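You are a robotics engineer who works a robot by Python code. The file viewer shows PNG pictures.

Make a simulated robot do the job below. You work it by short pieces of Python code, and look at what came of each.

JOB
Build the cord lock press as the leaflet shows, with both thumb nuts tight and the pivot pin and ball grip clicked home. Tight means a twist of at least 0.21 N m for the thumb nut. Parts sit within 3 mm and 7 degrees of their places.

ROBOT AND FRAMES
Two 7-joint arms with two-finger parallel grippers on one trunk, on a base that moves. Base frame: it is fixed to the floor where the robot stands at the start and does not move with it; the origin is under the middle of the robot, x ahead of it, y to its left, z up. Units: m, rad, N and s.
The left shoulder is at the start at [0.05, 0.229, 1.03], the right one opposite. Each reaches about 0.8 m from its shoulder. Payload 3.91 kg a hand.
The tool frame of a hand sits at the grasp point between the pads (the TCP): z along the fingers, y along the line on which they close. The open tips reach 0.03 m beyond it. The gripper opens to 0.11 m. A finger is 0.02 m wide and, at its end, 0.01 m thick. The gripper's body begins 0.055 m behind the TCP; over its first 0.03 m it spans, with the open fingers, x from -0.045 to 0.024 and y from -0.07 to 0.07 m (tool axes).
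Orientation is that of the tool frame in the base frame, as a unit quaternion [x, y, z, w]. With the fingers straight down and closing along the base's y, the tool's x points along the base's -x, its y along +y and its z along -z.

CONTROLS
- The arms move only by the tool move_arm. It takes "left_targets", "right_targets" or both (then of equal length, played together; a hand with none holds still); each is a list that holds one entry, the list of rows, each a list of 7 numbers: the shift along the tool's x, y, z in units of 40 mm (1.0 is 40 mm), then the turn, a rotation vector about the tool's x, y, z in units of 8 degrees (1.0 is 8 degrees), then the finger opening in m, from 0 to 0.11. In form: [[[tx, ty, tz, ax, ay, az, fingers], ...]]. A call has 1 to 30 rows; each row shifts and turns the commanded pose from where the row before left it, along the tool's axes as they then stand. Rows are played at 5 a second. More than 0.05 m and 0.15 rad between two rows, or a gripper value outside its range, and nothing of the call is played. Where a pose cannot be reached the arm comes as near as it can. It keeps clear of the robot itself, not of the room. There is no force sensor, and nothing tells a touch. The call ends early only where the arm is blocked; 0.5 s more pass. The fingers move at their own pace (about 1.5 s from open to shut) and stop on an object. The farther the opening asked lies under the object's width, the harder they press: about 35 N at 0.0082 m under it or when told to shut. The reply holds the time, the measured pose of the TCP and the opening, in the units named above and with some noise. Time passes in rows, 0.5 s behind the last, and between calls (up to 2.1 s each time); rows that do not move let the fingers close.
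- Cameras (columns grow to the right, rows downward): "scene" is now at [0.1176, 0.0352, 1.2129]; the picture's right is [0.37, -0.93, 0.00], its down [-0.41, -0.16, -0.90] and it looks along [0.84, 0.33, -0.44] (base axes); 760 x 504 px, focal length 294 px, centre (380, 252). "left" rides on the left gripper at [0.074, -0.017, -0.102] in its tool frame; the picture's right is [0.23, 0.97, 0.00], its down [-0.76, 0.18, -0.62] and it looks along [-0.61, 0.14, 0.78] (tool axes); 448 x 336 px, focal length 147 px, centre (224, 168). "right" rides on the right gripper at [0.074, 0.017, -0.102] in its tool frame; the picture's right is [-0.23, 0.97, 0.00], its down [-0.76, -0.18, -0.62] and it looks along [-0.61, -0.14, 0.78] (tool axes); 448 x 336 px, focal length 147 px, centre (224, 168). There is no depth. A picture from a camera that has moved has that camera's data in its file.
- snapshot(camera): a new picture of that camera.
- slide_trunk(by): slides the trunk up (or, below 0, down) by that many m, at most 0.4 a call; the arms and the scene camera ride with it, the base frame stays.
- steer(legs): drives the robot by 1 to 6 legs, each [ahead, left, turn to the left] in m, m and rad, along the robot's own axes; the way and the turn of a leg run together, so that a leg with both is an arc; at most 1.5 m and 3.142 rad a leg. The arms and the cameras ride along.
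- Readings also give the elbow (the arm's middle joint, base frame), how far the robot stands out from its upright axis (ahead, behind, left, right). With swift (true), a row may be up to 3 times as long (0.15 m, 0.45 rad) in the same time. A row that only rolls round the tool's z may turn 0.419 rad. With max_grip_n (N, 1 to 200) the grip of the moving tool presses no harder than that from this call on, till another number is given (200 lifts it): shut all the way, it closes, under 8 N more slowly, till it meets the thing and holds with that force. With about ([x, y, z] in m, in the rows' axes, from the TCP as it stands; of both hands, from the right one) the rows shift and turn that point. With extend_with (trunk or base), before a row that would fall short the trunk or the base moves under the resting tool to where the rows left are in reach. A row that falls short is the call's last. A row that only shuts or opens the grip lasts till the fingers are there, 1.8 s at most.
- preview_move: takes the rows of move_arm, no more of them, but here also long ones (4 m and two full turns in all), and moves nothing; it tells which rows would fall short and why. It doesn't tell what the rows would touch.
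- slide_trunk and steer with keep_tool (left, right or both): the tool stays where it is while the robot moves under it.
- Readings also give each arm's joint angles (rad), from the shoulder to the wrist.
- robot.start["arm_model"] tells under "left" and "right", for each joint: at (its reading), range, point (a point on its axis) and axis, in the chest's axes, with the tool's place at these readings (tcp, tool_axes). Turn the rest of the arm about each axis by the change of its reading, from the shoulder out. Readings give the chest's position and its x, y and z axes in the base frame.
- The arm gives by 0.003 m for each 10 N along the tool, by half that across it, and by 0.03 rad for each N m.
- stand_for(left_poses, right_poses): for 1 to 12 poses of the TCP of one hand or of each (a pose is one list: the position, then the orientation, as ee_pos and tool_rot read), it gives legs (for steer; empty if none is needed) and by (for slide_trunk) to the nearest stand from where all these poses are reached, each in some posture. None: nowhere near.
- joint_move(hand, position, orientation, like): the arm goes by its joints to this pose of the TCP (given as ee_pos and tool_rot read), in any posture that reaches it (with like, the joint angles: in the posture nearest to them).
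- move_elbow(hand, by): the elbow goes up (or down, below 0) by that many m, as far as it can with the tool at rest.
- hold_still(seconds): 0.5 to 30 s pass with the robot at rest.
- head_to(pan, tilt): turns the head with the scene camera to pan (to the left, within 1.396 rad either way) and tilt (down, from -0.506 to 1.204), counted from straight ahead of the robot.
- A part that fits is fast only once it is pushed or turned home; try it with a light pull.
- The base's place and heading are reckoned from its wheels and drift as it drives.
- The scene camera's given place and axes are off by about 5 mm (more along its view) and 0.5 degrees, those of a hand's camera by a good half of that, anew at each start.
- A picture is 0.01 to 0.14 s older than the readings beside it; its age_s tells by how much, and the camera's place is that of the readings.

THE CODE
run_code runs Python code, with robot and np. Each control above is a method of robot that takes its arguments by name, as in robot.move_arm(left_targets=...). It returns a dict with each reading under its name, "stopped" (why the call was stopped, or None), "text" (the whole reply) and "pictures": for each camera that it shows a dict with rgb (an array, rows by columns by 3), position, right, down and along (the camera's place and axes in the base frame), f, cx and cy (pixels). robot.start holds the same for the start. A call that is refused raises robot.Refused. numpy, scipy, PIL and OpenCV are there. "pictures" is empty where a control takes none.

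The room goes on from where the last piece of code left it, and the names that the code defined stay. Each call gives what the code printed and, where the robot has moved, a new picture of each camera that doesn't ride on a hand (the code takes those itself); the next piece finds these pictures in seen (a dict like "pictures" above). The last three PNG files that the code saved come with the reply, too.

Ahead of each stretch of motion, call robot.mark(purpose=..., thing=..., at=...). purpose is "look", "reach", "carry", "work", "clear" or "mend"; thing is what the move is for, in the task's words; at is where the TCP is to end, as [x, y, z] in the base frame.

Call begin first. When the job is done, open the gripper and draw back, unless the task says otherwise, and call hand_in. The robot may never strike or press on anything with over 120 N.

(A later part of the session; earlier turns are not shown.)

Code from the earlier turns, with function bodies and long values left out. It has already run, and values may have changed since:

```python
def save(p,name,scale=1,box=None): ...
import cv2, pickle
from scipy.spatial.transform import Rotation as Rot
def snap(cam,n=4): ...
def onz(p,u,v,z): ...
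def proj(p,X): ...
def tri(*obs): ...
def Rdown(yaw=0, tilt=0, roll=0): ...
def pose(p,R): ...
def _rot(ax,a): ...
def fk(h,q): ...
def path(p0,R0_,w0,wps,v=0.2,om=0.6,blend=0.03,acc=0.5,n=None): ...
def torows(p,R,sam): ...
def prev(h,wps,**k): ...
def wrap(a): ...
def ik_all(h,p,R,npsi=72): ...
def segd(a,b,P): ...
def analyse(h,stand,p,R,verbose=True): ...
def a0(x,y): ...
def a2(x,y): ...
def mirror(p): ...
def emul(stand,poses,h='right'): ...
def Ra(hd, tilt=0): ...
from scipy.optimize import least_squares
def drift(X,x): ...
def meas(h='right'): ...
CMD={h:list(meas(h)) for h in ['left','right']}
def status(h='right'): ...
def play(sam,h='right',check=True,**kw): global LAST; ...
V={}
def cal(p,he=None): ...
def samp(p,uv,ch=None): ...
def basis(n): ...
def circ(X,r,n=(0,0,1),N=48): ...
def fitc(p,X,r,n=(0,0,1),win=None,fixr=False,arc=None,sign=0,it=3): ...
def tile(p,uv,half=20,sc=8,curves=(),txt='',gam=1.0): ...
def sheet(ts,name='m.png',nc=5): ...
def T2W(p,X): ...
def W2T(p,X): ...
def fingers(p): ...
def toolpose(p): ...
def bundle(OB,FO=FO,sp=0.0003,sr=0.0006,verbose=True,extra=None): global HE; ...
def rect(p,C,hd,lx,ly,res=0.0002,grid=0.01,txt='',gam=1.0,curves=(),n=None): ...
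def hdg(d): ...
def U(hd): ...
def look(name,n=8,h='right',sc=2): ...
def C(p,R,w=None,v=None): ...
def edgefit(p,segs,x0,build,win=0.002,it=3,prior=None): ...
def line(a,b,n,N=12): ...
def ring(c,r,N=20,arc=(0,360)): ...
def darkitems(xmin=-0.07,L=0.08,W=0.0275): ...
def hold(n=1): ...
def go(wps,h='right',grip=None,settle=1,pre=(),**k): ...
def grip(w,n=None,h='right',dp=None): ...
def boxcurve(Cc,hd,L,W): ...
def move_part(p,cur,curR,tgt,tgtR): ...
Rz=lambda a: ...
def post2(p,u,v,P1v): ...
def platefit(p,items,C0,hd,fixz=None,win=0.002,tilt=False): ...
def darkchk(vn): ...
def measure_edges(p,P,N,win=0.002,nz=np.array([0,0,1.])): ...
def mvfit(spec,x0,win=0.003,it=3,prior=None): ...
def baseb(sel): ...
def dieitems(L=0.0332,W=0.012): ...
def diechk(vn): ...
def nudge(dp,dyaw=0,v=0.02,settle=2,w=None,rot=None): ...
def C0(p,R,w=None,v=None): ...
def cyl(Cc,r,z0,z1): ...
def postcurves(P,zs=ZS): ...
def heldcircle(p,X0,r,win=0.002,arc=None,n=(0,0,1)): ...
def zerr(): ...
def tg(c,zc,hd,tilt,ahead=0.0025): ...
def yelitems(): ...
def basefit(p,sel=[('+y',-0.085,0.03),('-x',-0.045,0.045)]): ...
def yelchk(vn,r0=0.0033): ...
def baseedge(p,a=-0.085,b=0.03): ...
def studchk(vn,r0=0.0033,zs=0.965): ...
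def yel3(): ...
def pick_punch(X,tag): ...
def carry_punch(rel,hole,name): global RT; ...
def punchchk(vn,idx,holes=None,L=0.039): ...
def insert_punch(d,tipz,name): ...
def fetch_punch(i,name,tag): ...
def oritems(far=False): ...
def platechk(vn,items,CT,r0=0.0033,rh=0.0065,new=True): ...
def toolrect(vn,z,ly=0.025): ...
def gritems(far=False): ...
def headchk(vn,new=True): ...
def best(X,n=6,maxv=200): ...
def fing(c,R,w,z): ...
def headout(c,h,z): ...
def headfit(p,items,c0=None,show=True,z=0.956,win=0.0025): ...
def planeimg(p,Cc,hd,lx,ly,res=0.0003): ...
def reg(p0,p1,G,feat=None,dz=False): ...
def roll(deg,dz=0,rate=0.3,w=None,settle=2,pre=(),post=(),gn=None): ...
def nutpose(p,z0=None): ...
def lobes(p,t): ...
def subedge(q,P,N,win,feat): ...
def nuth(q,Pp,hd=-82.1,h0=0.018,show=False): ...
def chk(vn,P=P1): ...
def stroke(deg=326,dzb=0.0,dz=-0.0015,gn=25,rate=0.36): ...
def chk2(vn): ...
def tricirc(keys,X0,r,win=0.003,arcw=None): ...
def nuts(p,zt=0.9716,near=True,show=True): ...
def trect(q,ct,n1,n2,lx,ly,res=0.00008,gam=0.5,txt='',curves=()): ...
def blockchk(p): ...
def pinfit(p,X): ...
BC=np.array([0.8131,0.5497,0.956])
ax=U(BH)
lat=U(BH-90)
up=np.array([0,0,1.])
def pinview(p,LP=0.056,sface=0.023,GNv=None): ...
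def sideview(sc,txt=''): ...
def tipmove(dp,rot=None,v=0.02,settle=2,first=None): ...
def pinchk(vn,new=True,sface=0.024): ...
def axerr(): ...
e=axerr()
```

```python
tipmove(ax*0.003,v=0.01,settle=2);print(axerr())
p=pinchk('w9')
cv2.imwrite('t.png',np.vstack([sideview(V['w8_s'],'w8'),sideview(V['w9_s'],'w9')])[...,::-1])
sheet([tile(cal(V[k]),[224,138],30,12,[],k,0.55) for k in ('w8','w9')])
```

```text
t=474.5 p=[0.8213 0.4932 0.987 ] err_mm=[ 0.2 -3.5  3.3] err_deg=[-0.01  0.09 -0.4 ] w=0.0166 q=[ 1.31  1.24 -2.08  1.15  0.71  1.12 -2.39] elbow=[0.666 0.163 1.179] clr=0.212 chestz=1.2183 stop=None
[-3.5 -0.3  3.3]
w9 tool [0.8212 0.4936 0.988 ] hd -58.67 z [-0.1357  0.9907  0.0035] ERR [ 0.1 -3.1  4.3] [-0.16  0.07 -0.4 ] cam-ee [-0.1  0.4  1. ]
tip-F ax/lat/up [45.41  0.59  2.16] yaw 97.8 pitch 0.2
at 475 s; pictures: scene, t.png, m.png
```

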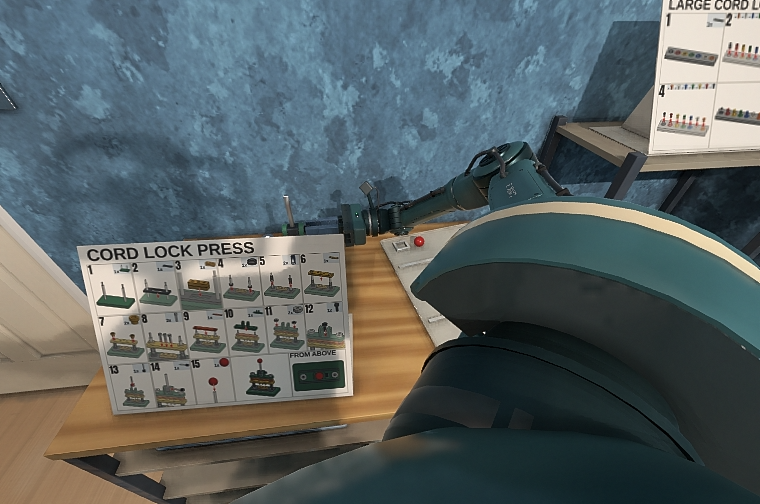

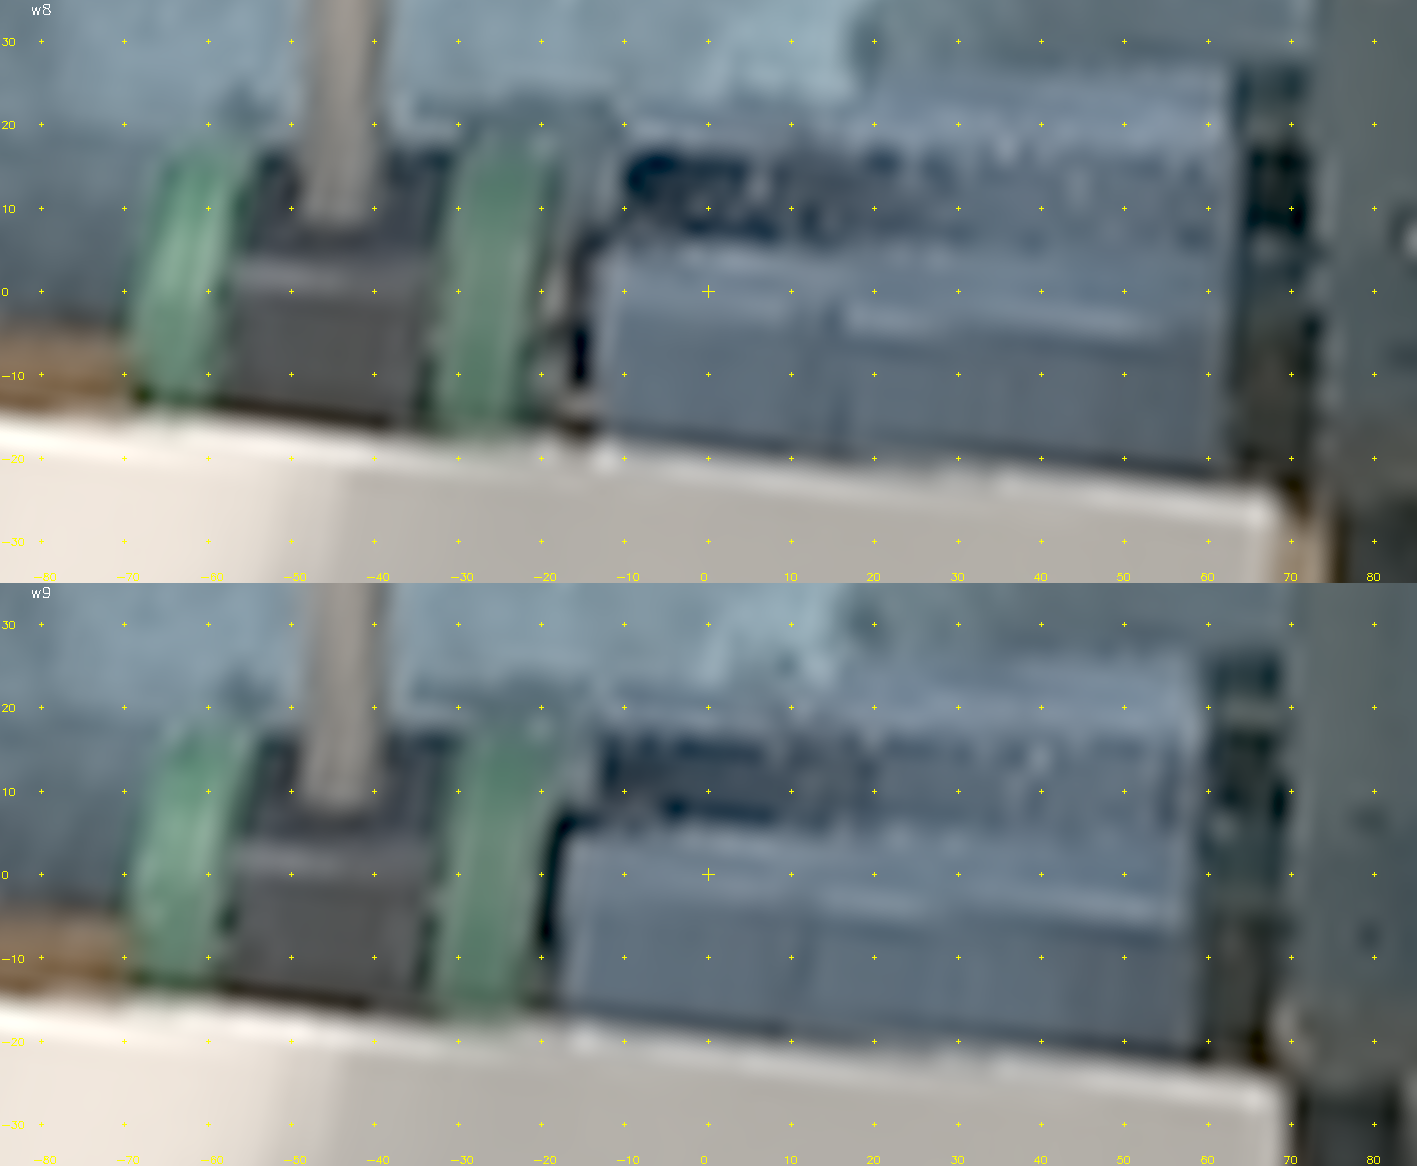

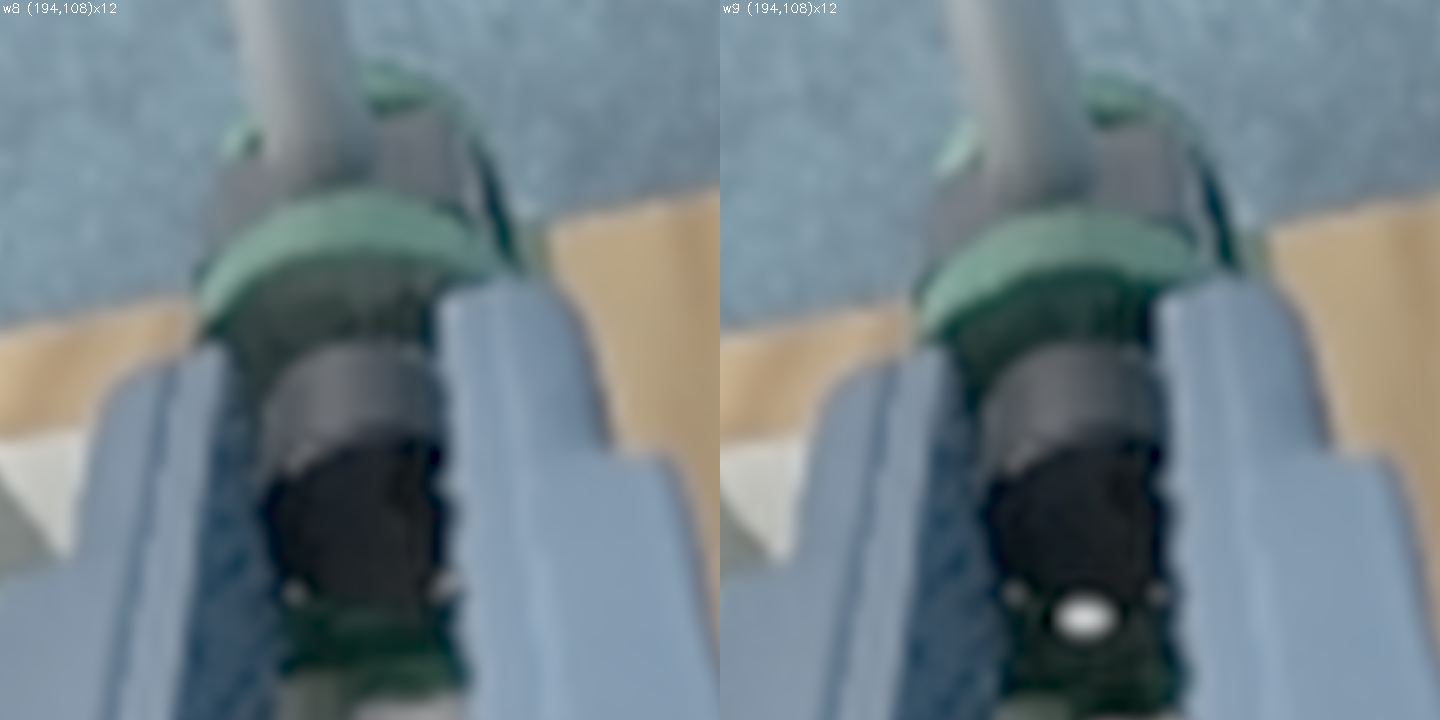

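```python
tipmove(ax*-0.0085,v=0.014,settle=2);print(axerr())
p=pinchk('w10')
cv2.imwrite('t.png',np.vstack([sideview(V['w9_s'],'w9'),sideview(V['w10_s'],'w10')])[...,::-1])
sheet([tile(cal(V[k]),[224,138],30,12,[],k,0.55) for k in ('w9','w10')])
```

```text
t=475.8 p=[0.8208 0.493  0.9874] err_mm=[-1.5  4.7  3.7] err_deg=[-0.07  0.03 -0.58] w=0.0166 q=[ 1.3   1.25 -2.07  1.16  0.71  1.12 -2.4 ] elbow=[0.664 0.163 1.18 ] clr=0.211 chestz=1.2186 stop=None
[ 4.9 -0.8  3.7]
w10 tool [0.8202 0.4931 0.9875] hd -64.43 z [-0.1329  0.9911  0.0044] ERR [-2.1  4.9  3.8] [-0.11  0.07 -0.56] cam-ee [-0.6  0.1  0.1]
tip-F ax/lat/up [45.11 -0.25  1.72] yaw 97.63 pitch 0.25
at 476 s; pictures: scene, t.png, m.png
```

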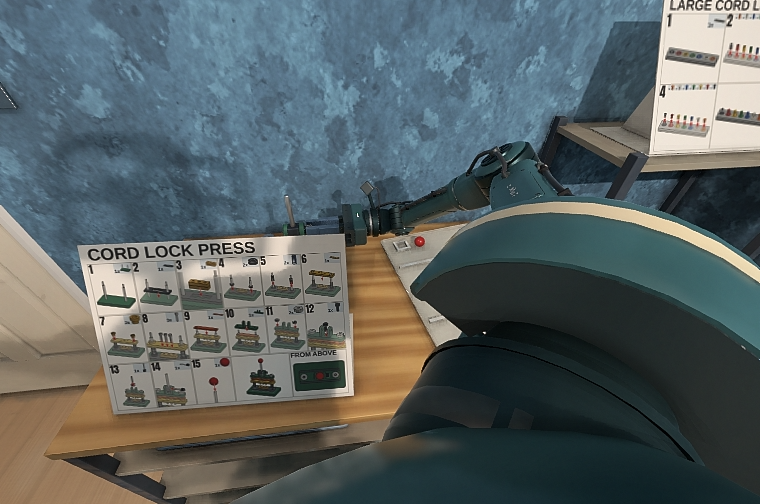

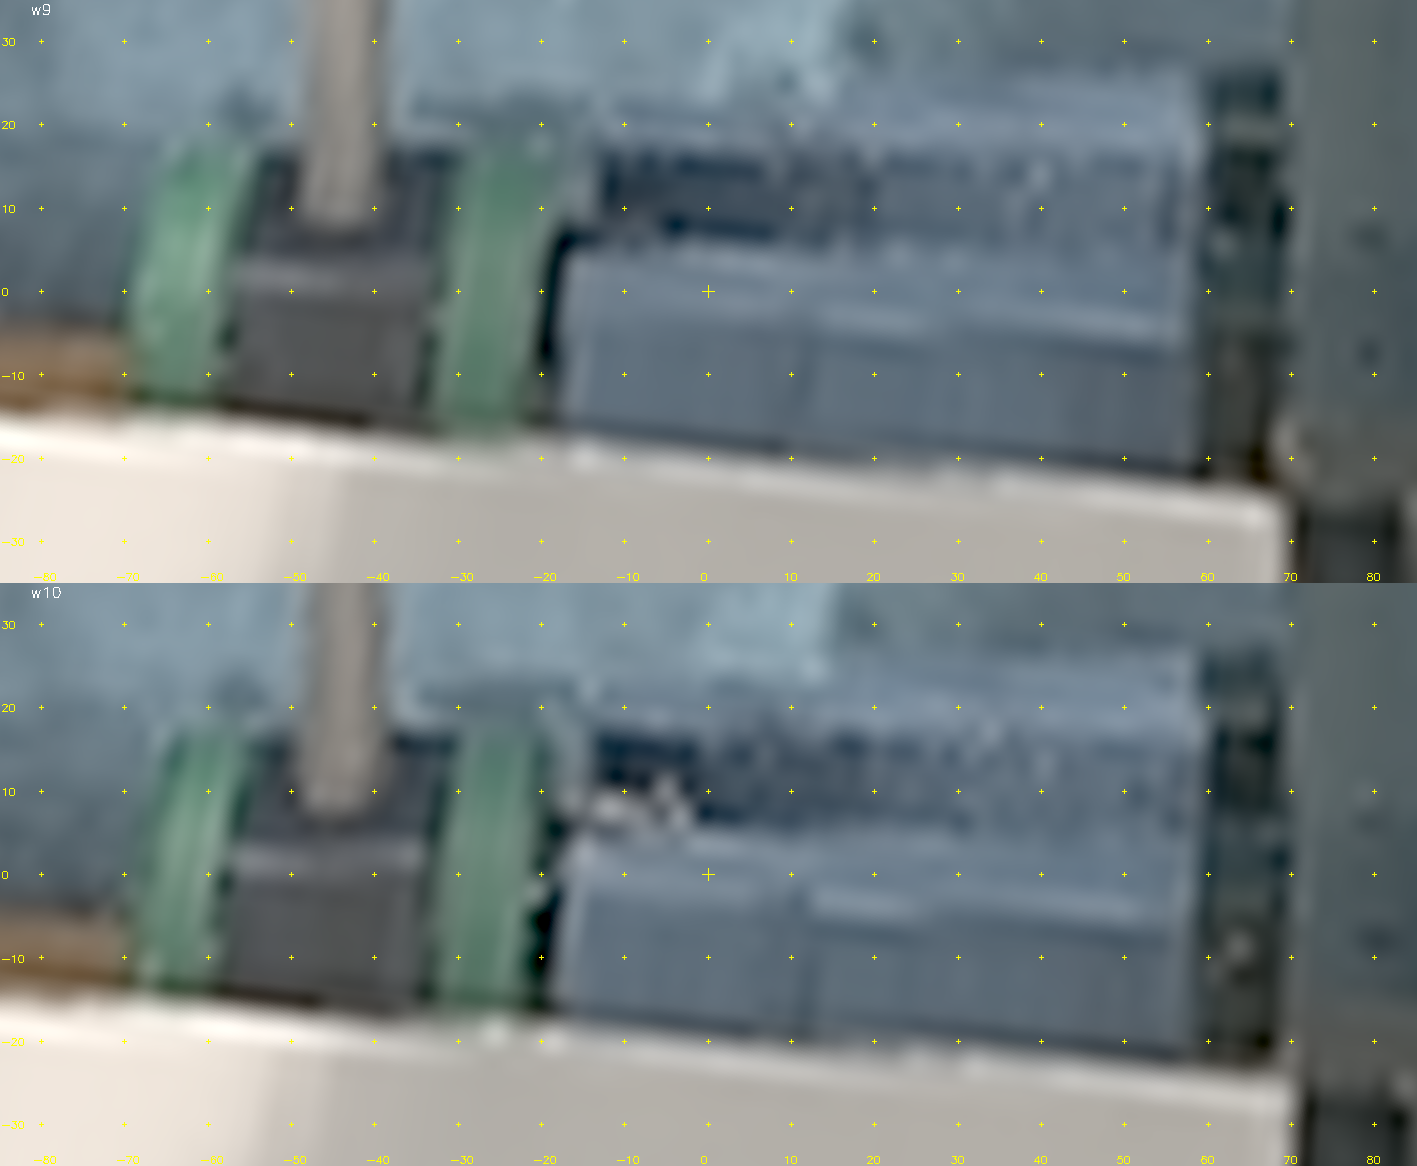

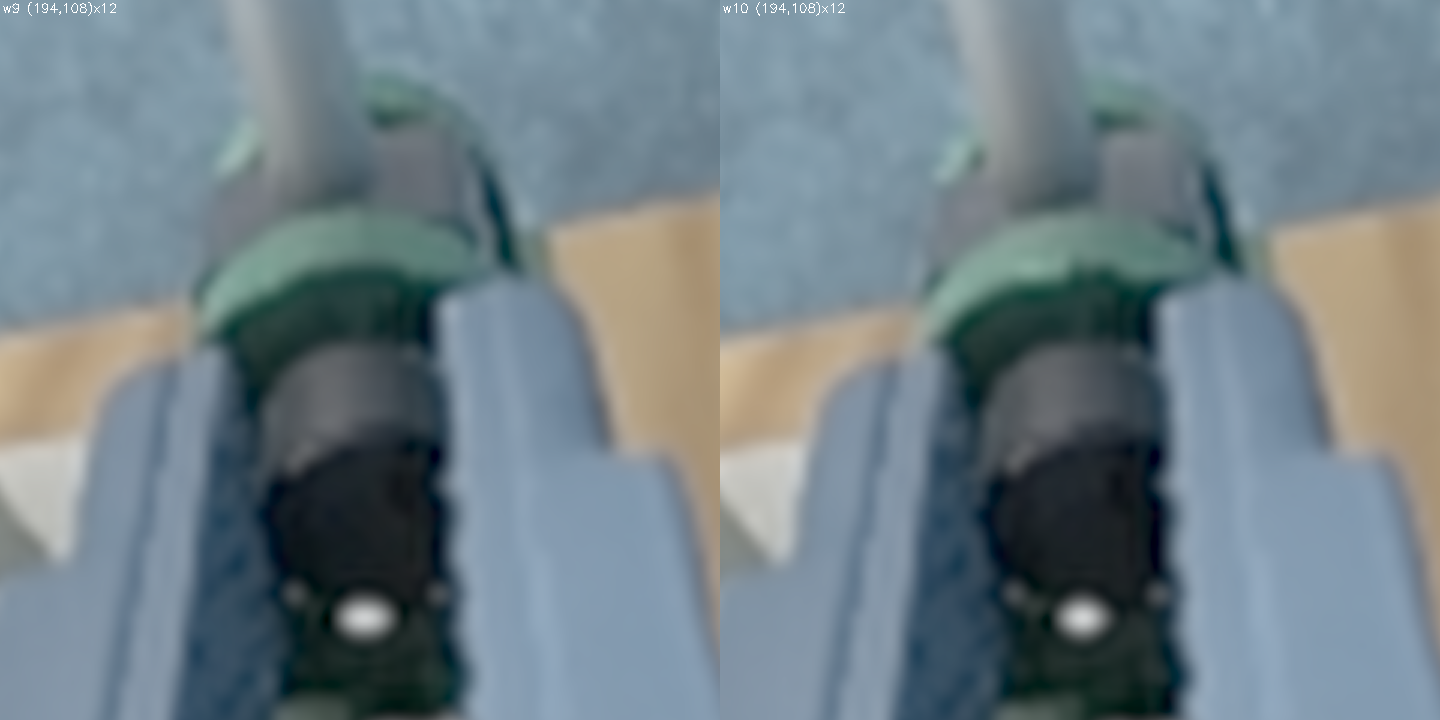

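```python
p0,R0=CMD['right'];p1=p0+ax*0.0027
robot.mark(purpose='clear',thing='pivot pin',at=(p1-ax*0.085+up*0.02).tolist())
ok=go([(p1-ax*0.025+up*0.004,R0,0.036,0.08),(p1-ax*0.085+up*0.02,R0,0.04,0.15)],pre=[(p1,R0,0.0),(p1,R0,0.032)],settle=0)
p=look('w11');sc=snap('scene',8);V['w11_s']=sc
cv2.imwrite('t.png',sideview(sc,'w11')[...,::-1])
sheet([tile(p,proj(p,np.r_[BC[:2],0.965]-ax*0.05),45,11,[],'',0.55)])
BL=np.array([0.9524,0.2305,0.840])
def ballfit(q,X,r=0.015):
    for win in (0.004,0.002):
        n=X-np.array(q['position']);n/=np.linalg.norm(n);a,b=basis(n);t=np.linspace(0,2*np.pi,48,endpoint=False);D=np.cos(t)[:,None]*a+np.sin(t)[:,None]*b
        e=subedge(q,X+r*D,D,win,lambda I:(I[...,0]-I[...,1]))
        ok=np.isfinite(e);A=np.c_[np.cos(t),np.sin(t),np.ones(48)]
        s=least_squares(lambda k:(A@k-e*1e3)[ok],[0,0,0],loss='cauchy',f_scale=0.2);X=X+(s.x[0]*a+s.x[1]*b)*1e-3;r+=s.x[2]*1e-3
    return X,r
obs=[]
for k in ('c1','c2','f1','f3','a4','a5','v2','u2'):
    q=cal(V[k]);X,r=ballfit(q,BL);obs.append((q,*proj(q,X)));print(k,X.round(4),round(r*1e3,2))
print(tri(*obs))
```

```text
t=477.9 p=[0.832  0.4094 1.0072] err_mm=[-1.4  2.7  3.5] err_deg=[-0.18  0.02 -0.57] w=0.0397 q=[ 1.31  1.42 -2.06  1.16  0.6   1.25 -2.31] elbow=[0.65  0.113 1.193] clr=0.273 chestz=1.2193 stop=None
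w11 tool [0.8316 0.4085 1.0087] hd -55.27 z [-0.1347  0.9909  0.0031] ERR [-1.8  1.8  5. ] [-0.18  0.07 -0.46] cam-ee [-0.4 -0.9  1.5]
c1 [0.9527 0.2316 0.8396] 14.67
c2 [0.9529 0.2313 0.8395] 14.86
f1 [0.9528 0.2301 0.8396] 14.95
f3 [0.953  0.2312 0.8403] 15.05
a4 [0.9523 0.232  0.8388] 13.98
a5 [0.9525 0.2313 0.8394] 14.55
v2 [0.9522 0.2307 0.8401] 14.71
u2 [0.9519 0.2313 0.8404] 14.76
(array([0.95250183, 0.23148772, 0.83911047]), [array([-0.,  0.]), array([-0.3,  0.2]), array([-0.8,  0.1]), array([ 0.5, -0. ]), array([-0.5, -0.1]), array([0.4, 0.1]), array([-0. , -0.1]), array([0.8, 0.1])])
at 478 s; pictures: scene, v.png, t.png, m.png
```

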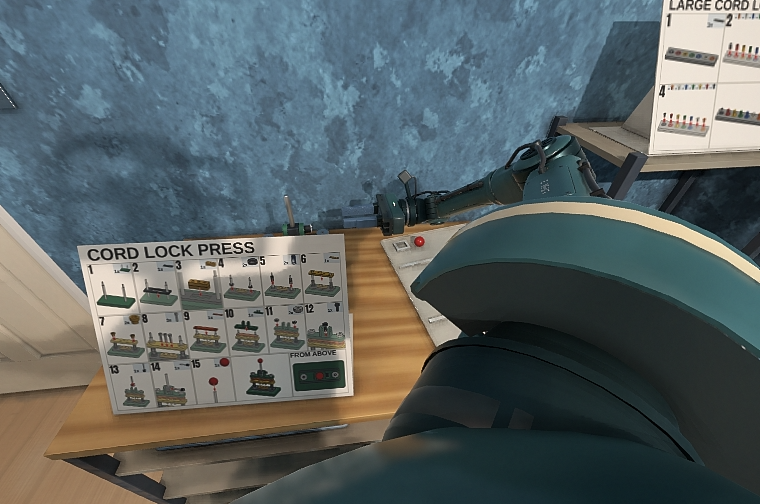

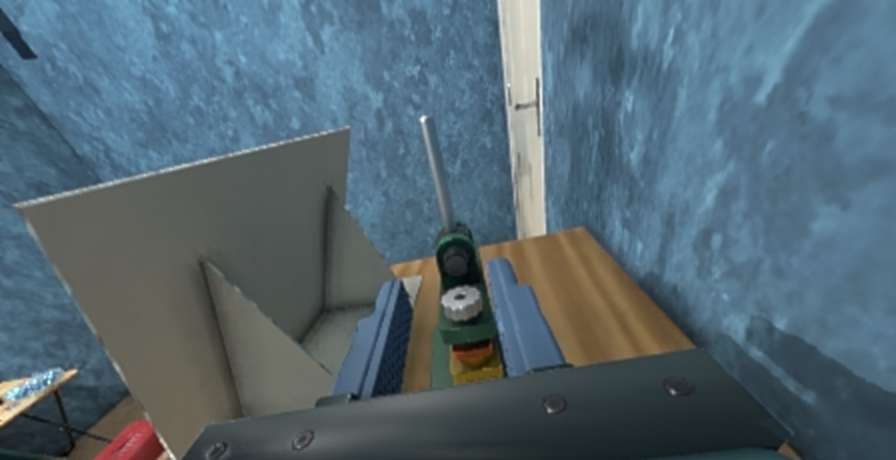

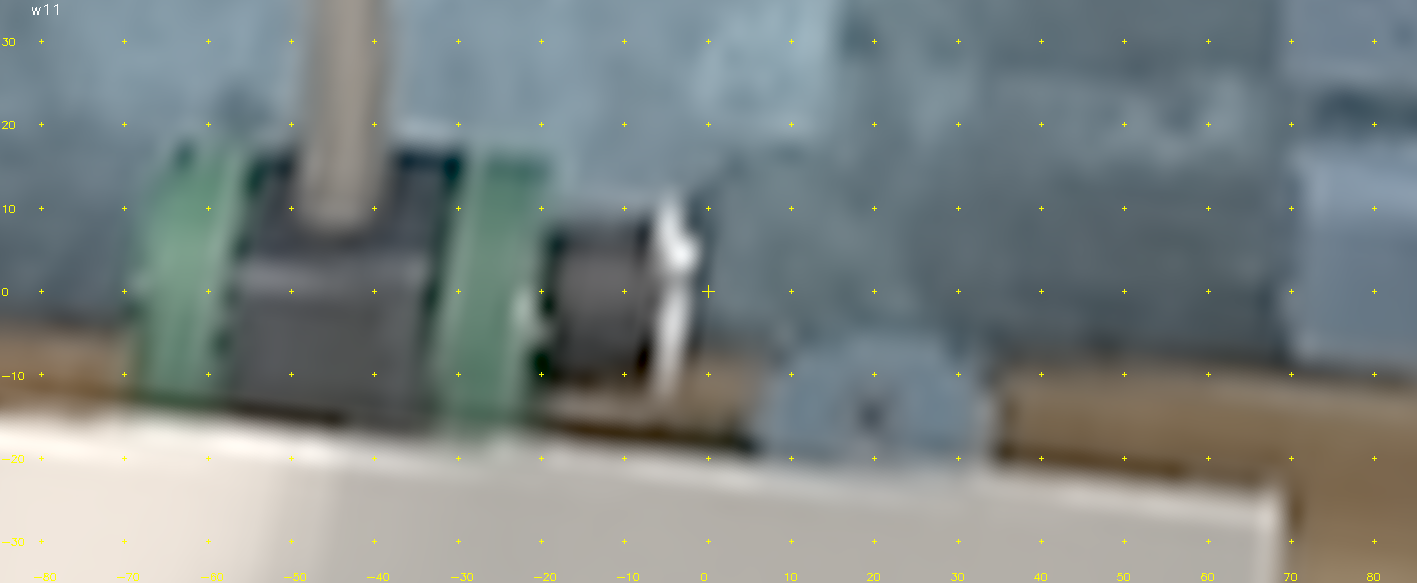

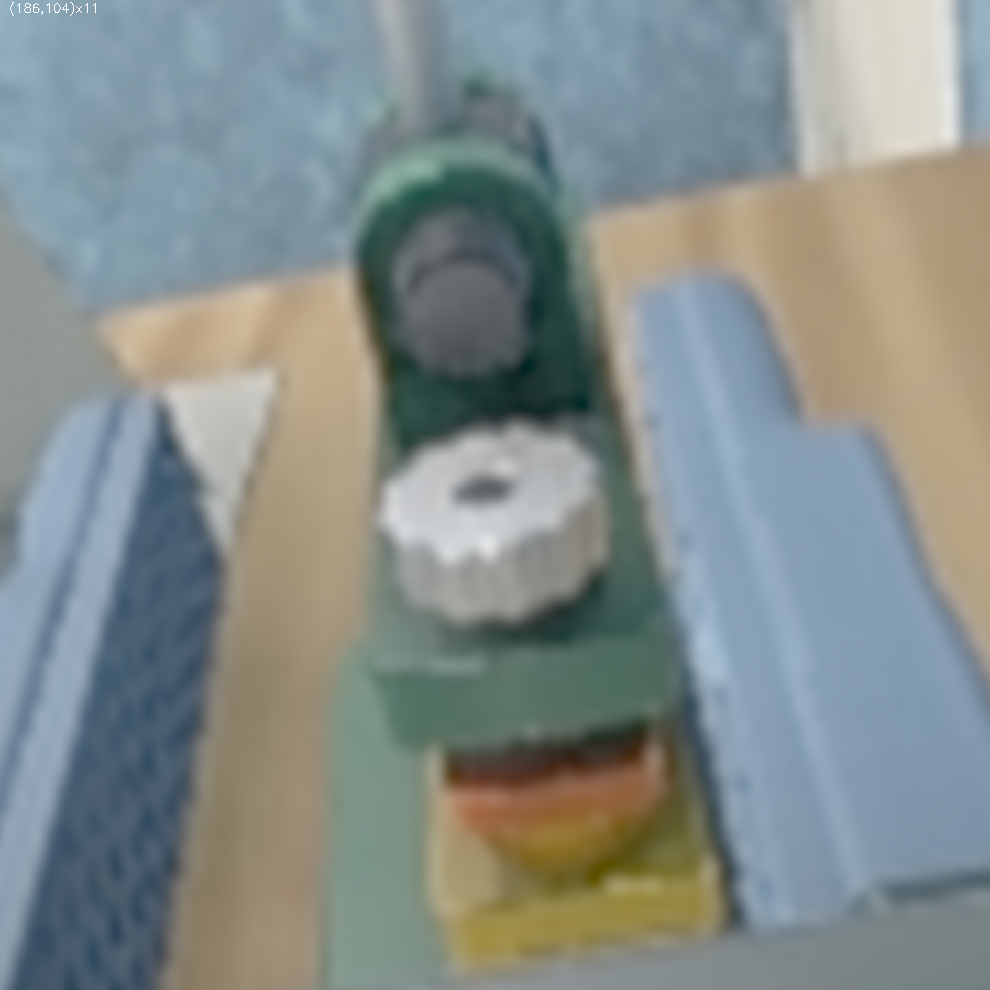

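```python
BL=np.array([0.9525,0.2315,0.8392]);GL=np.array([0,0.0003,0.0215])
RB=Ra(20,0);RB=Rot.from_rotvec(np.radians(7)*U(-90))*RB;print(RB.apply([0,0,1]))
g=BL-RB.apply(GL);hov=g+[0,0,0.035]-np.array([-0.002,0.002,0.003])
robot.mark(purpose='reach',thing='ball grip',at=hov.tolist())
p0,R0=CMD['right']
mid=Rot.from_rotvec((RB*R0.inv()).as_rotvec()*0.45)*R0
ok=go([([0.885,0.315,1.0],mid,0.042),(hov+[0,0.005,0.04],RB,0.042),(hov,RB,0.042,0.08)],om=0.68,settle=2)
p=look('z1');X,r=ballfit(p,BL);print(X,r)
sheet([tile(p,proj(p,X),40,8,[circ(X,0.015,X-np.array(p['position']))],'',0.6)])
```

```text
[ 1.21869343e-01  4.85722573e-17 -9.92546152e-01]
t=482.1 p=[0.9487 0.2307 0.895 ] err_mm=[-3.1  0.9  2.5] err_deg=[ 0.   -0.11 -0.51] w=0.0414 q=[ 1.02  1.33 -1.36  0.85 -1.5   1.14  0.09] elbow=[0.657 0.138 1.176] clr=0.278 chestz=1.2194 stop=None
z1 tool [0.9493 0.2307 0.8958] hd 19.60 z [ 0.1225  0.0018 -0.9925] ERR [-2.5  0.9  3.3] [ 0.17 -0.03 -0.52] cam-ee [0.6 0.  0.8]
[0.95361733 0.23198789 0.83880639] 0.01498015486131736
at 482 s; pictures: scene, v.png, m.png
```

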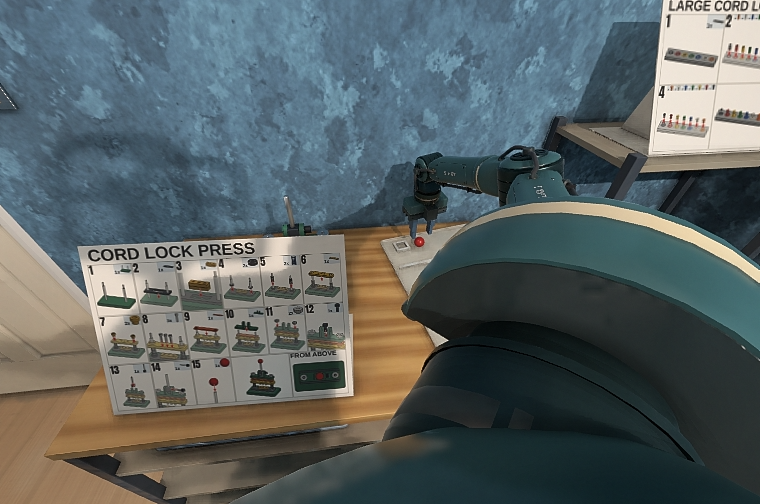

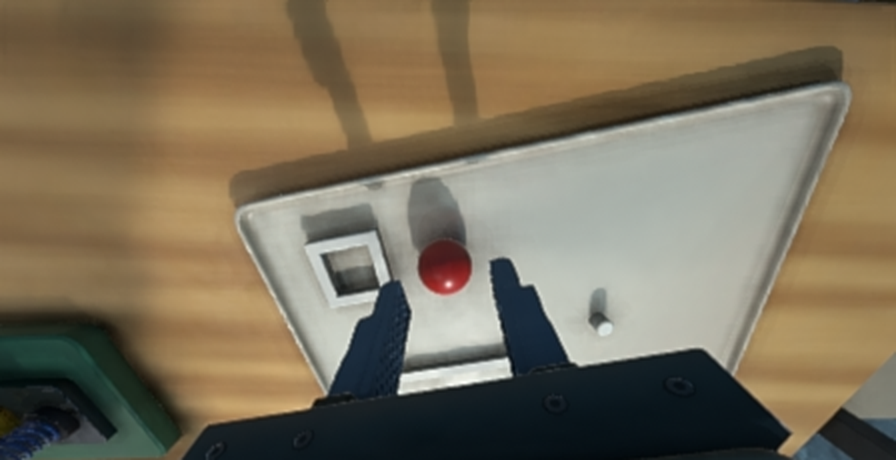

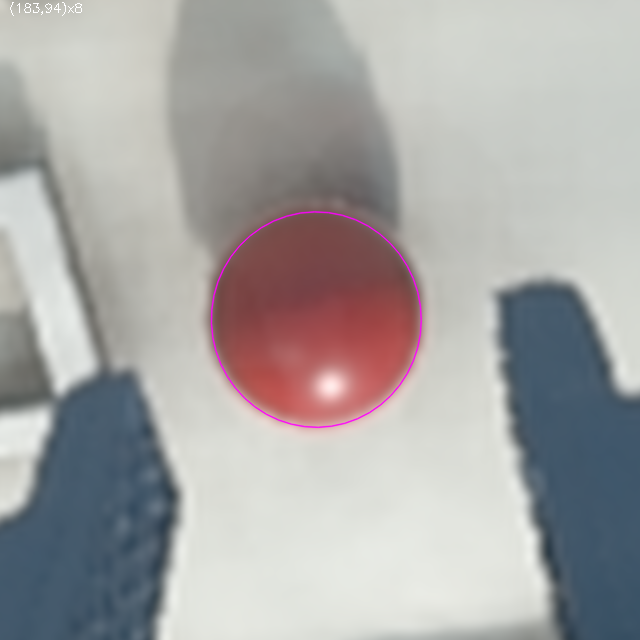

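```python
BL=np.array([0.9535,0.2320,0.8392]);g=BL-RB.apply(GL)
robot.mark(purpose='reach',thing='ball grip',at=g.tolist())
go([C(g+[0,0,0.014],RB,0.039,0.05),C(g,RB,0.039,0.04)],settle=2)
p=look('z2',sc=0);X,r=ballfit(p,BL);o=np.array(p['position']);X=o+(X-o)*(0.8392-o[2])/(X[2]-o[2]);t=W2T(p,X);print(X,r,t*1000,zerr())
if abs(t[1]-0.0003)<0.0007 and abs(t[0])<0.003:
    grip(0.0,200)
    p=look('z3',sc=0);X,r=ballfit(p,X);X=o+(X-o)*(0.8392-o[2])/(X[2]-o[2]);t=W2T(p,X);print(X,r,t*1000)
sheet([tile(p,proj(p,X),40,8,[circ(X,0.015,X-np.array(p['position']))],'',0.6)])
```

```text
t=483.6 p=[0.9504 0.233  0.8595] err_mm=[-2.9  1.7  2.3] err_deg=[-0.24  0.02 -0.47] w=0.0396 q=[ 0.96  1.25 -1.36  0.74 -1.47  1.08  0.04] elbow=[0.66  0.151 1.158] clr=0.266 chestz=1.2194 stop=None
z2 tool [0.9506 0.2318 0.8617] hd 20.05 z [ 0.1205 -0.0063 -0.9927] ERR [-2.7  0.5  4.5] [-0.18  0.05 -0.64] cam-ee [ 0.2 -1.2  2.2]
[0.95293704 0.23066343 0.8392    ] 0.015115447923066688 [-0.71891001  0.78691578 22.67237257] 2.2865858328677824
t=484.2 p=[0.9505 0.2331 0.8595] err_mm=[-2.8  1.8  2.3] err_deg=[-0.24  0.02 -0.47] w=0.0302 q=[ 0.96  1.25 -1.36  0.74 -1.47  1.08  0.04] elbow=[0.657 0.151 1.157] clr=0.265 chestz=1.2194 stop=None
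z3 tool [0.9507 0.2319 0.8618] hd 20.06 z [ 0.1207 -0.0062 -0.9927] ERR [-2.5  0.6  4.6] [-0.18  0.03 -0.64] cam-ee [ 0.2 -1.2  2.3]
[0.95286298 0.23114535 0.8392    ] 0.015192342216219585 [-0.78911887  0.35426746 22.7310054 ]
at 484 s; pictures: scene, m.png
```

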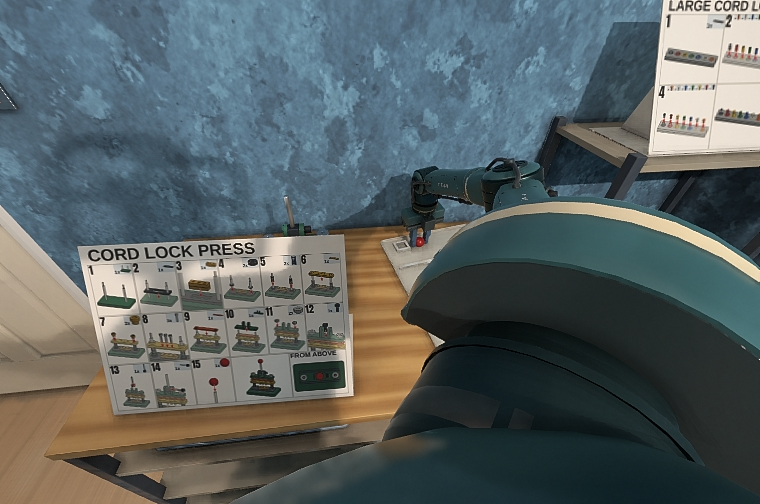

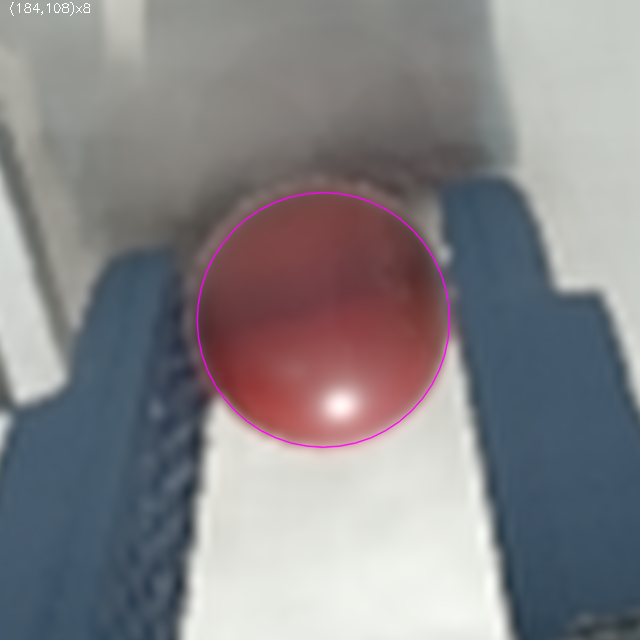

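```python
GL=np.array([-0.0004,0.00035,0.0221]);Rg=p['tR'];UPt=Rg.inv().apply([0,0,1])
p0,R0=CMD['right'];R1=Rz(77.7)*R0
ROD=np.r_[BC[:2]+ax[:2]*0.001,1.0735]
tgt=ROD+[0,0,0.047]-R1.apply(GL)-np.array([-0.0005,0.002,0.003])
robot.mark(purpose='carry',thing='ball grip',at=tgt.tolist())
ok=go([(p0+[-0.002,0,0.06],R0,None,0.12),([0.89,0.36,1.10],Rz(35)*R0),(tgt+[0.008,-0.03,0.008],R1),(tgt,R1,None,0.1)],om=0.65,settle=2)
p=look('z4');sc=snap('scene',8);V['z4_s']=sc
X,r=ballfit(p,T2W(p,GL));print(W2T(p,X)*1000,r,'ball up',p['tR'].apply(UPt).round(4))
sheet([tile(p,proj(p,X)+[0,-30],60,8,[circ(ROD,0.005),circ(np.r_[ROD[:2],0.9965],0.005)],'',0.6),tile(sc,proj(sc,ROD),40,12,[],'',0.6)])
```

```text
t=488.1 p=[0.8119 0.5491 1.143 ] err_mm=[-0.6  2.7  3.5] err_deg=[-0.33  0.13 -0.52] w=0.0303 q=[ 1.59  0.9  -1.2   1.18 -1.7   1.82 -0.52] elbow=[0.676 0.276 1.232] clr=0.201 chestz=1.2197 stop=None
z4 tool [0.8128 0.5478 1.1438] hd 97.76 z [ 0.0241  0.1119 -0.9934] ERR [0.4 1.4 4.3] [-0.34  0.27 -0.59] cam-ee [ 0.9 -1.3  0.8]
[ 0.15129027 -0.18152677 22.34873661] 0.015160252629324454 ball up [0.0077 0.0047 1.    ]
at 488 s; pictures: scene, v.png, m.png
```

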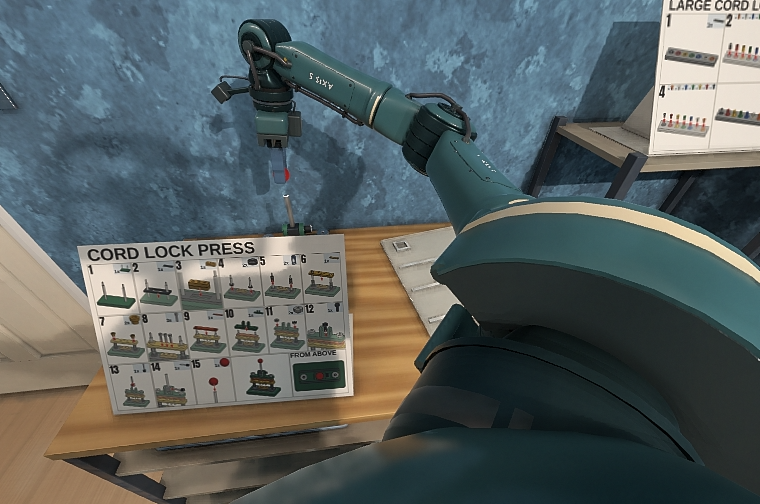

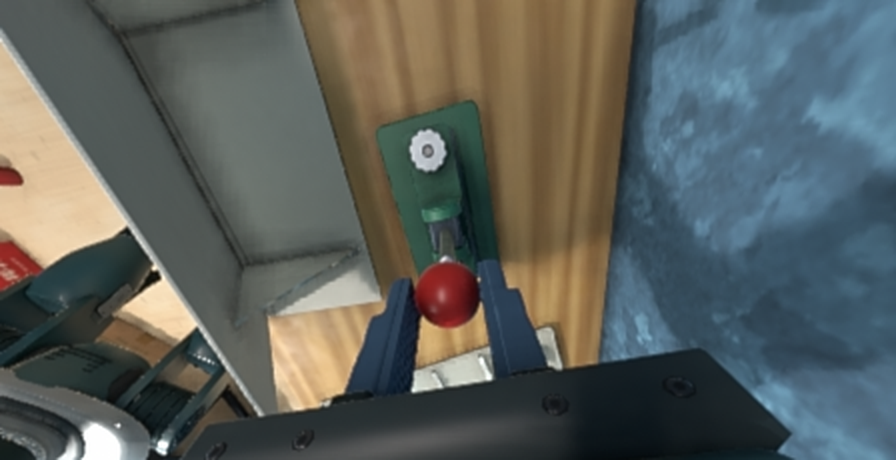

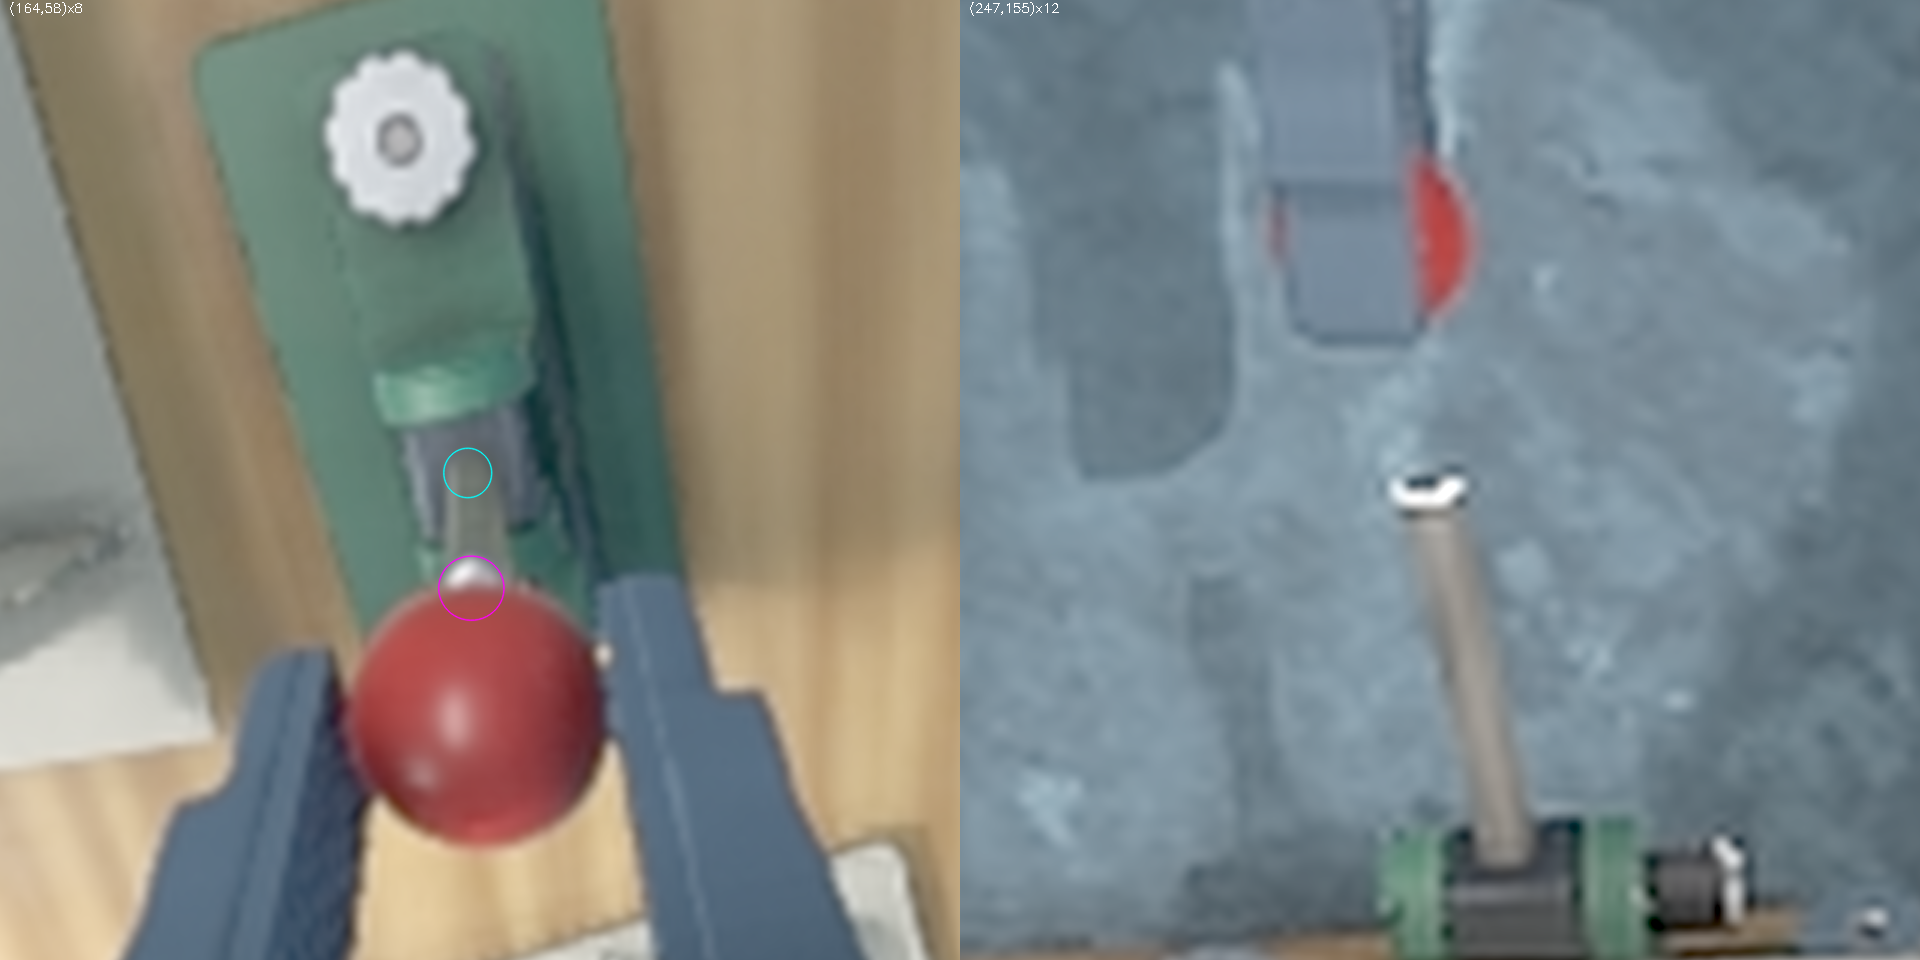

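```python
def ballchk(vn,new=True):
    if new: p=look(vn,sc=0);sc=snap('scene',10);V[vn+'_s']=sc
    else: p=cal(V[vn]);sc=V[vn+'_s']
    B=T2W(p,GL);Xb,r=ballfit(p,B);o=np.array(p['position']);Xb=o+(Xb-o)*(B[2]-o[2])/(Xb[2]-o[2])
    Xf,=nuts(p,near=False,show=False);Hc=Xf-ax*0.0618
    print('ball',B.round(4),'fit',Xb.round(4),'Hc-B ax/lat',round((Hc-B)@ax*1e3,2),round((Hc-B)@lat*1e3,2))
    O=np.r_[B[:2],1.05]
    i1=rect(p,O,0,0.03,0.06,0.00015,grid=0.005,gam=0.6,n=(lat,up),txt=vn)
    i2=rect(sc,O+[0,0,0.03],0,0.03,0.06,0.00015,grid=0.005,gam=0.6,n=(-ax,up),txt='scene')
    # rod centre line and ball centre in the scene picture
    s=np.linspace(-0.014,0.012,105);zs=np.linspace(1.01,1.045,12)
    I=samp(sc,proj(sc,np.c_[np.tile(B[:2],(12,1)),zs][:,None]-ax*s[None,:,None]));f=np.maximum(I[...,0]-I[...,2]+8,0);cr=(f*s).sum(1)/f.sum(1);print('scene rod',(cr*1e3).round(1))
    I=samp(sc,proj(sc,B+np.array([0,0,1.])*np.linspace(-0.005,0.001,5)[:,None,None]-ax*np.linspace(-0.025,0.025,201)[None,:,None])).mean(0);f=I[:,0]-I[:,1];s2=np.linspace(-25,25,201)
    th=(f.max()+np.median(f[-20:]))/2;print('scene ball right edge',s2[np.where(f>th)[0][-1]])
    sheet([i1,i2,tile(p,proj(p,B)+[0,-18],40,10,[circ(np.r_[B[:2],1.0735],0.0045),circ(np.r_[B[:2],0.9965],0.0045),circ(B,0.0155,B-o)],'',0.6)],nc=3);return p
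p=ballchk('z4',False)
```

```text
far [0.8053 0.6108 0.9716] 13.94 [0.8054 0.6107 0.9716] 4.74
ball [0.8138 0.55   1.1218] fit [0.8132 0.5506 1.1218] Hc-B ax/lat -0.42 -0.14
scene rod [-3.  -3.  -3.1 -3.2 -3.2 -3.2 -3.  -2.9 -2.7 -2.7 -2.7 -2.6]
scene ball right edge 13.0
at 488 s; pictures: none, as the robot has not moved
```

```python
def ballview(vn):
    p=cal(V[vn]);sc=V[vn+'_s'];B=T2W(p,GL);o=np.array(p['position']);O=np.r_[B[:2]+ax[:2]*0.0005,1.05]
    i1=rect(p,O,0,0.03,0.06,0.00015,grid=0.005,gam=0.6,n=(lat,up),txt=vn)
    i2=rect(sc,O+[0,0,0.03],0,0.03,0.06,0.00015,grid=0.005,gam=0.6,n=(-ax,up),txt='scene')
    i3=tile(p,proj(p,B)+[0,-18],40,10,[circ(np.r_[O[:2],1.0735],0.0045),circ(np.r_[O[:2],0.9965],0.0045),circ(B,0.0155,B-o)],'',0.6)
    cv2.imwrite('m.png',np.hstack([i1[:800],i2[:800],i3])[...,::-1])
ballview('z4')
```

```text
at 488 s; pictures: m.png
```

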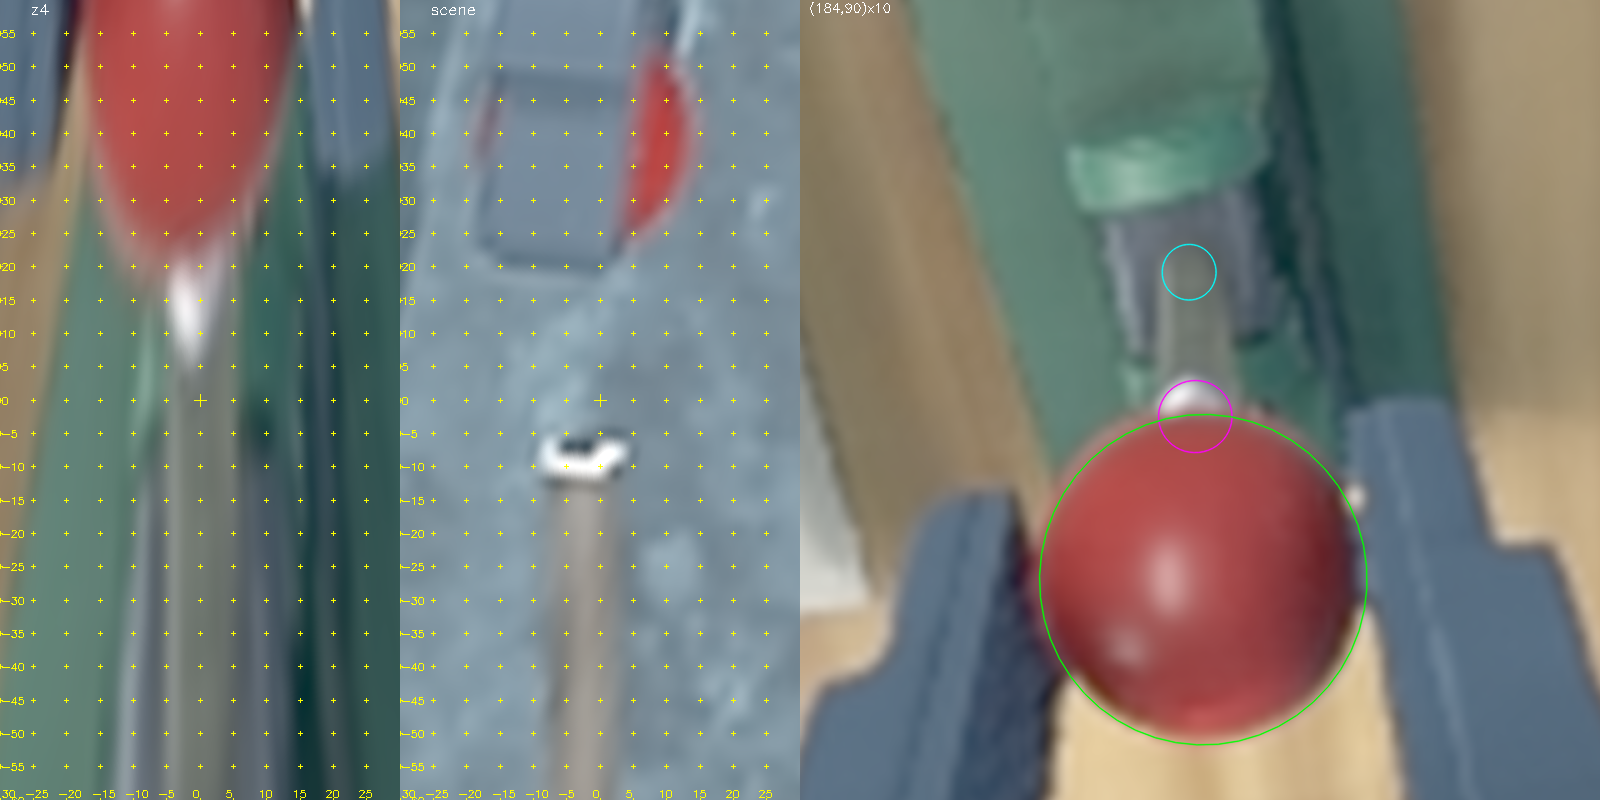

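```python
robot.mark(purpose='carry',thing='ball grip',at=[0.8128,0.548,1.112])
nudge(ax*0.0002+lat*0.0003+[0,0,-0.031],v=0.04,rot=lat*0.2+ax*-0.3)
p=ballchk('z5');ballview('z5');print(p['tR'].apply(UPt).round(4),zerr())
```

```text
t=489.4 p=[0.8119 0.548  1.1131] err_mm=[-0.8  1.3  4.6] err_deg=[-0.04 -0.04 -0.61] w=0.0303 q=[ 1.52  0.93 -1.2   1.23 -1.7   1.74 -0.51] elbow=[0.679 0.265 1.215] clr=0.188 chestz=1.2198 stop=None
z5 tool [0.8109 0.5495 1.1128] hd 97.76 z [ 0.0322  0.1206 -0.9922] ERR [-1.9  2.9  4.3] [-0.07  0.08 -0.64] cam-ee [-1.   1.5 -0.3]
far [0.8036 0.6128 0.9716] 13.83 [0.8036 0.6128 0.9716] 4.79
ball [0.812  0.5518 1.0908] fit [0.8113 0.5525 1.0908] Hc-B ax/lat -0.31 -0.07
scene rod [-0.5 -0.5 -0.7 -0.9 -1.  -0.8 -0.6 -0.3 -0.2 -0.1 -0.1 -0.2]
scene ball right edge 15.0
[-4.0e-04 -4.1e-03  1.0e+00] 4.633502764068709
at 489 s; pictures: scene, m.png
```

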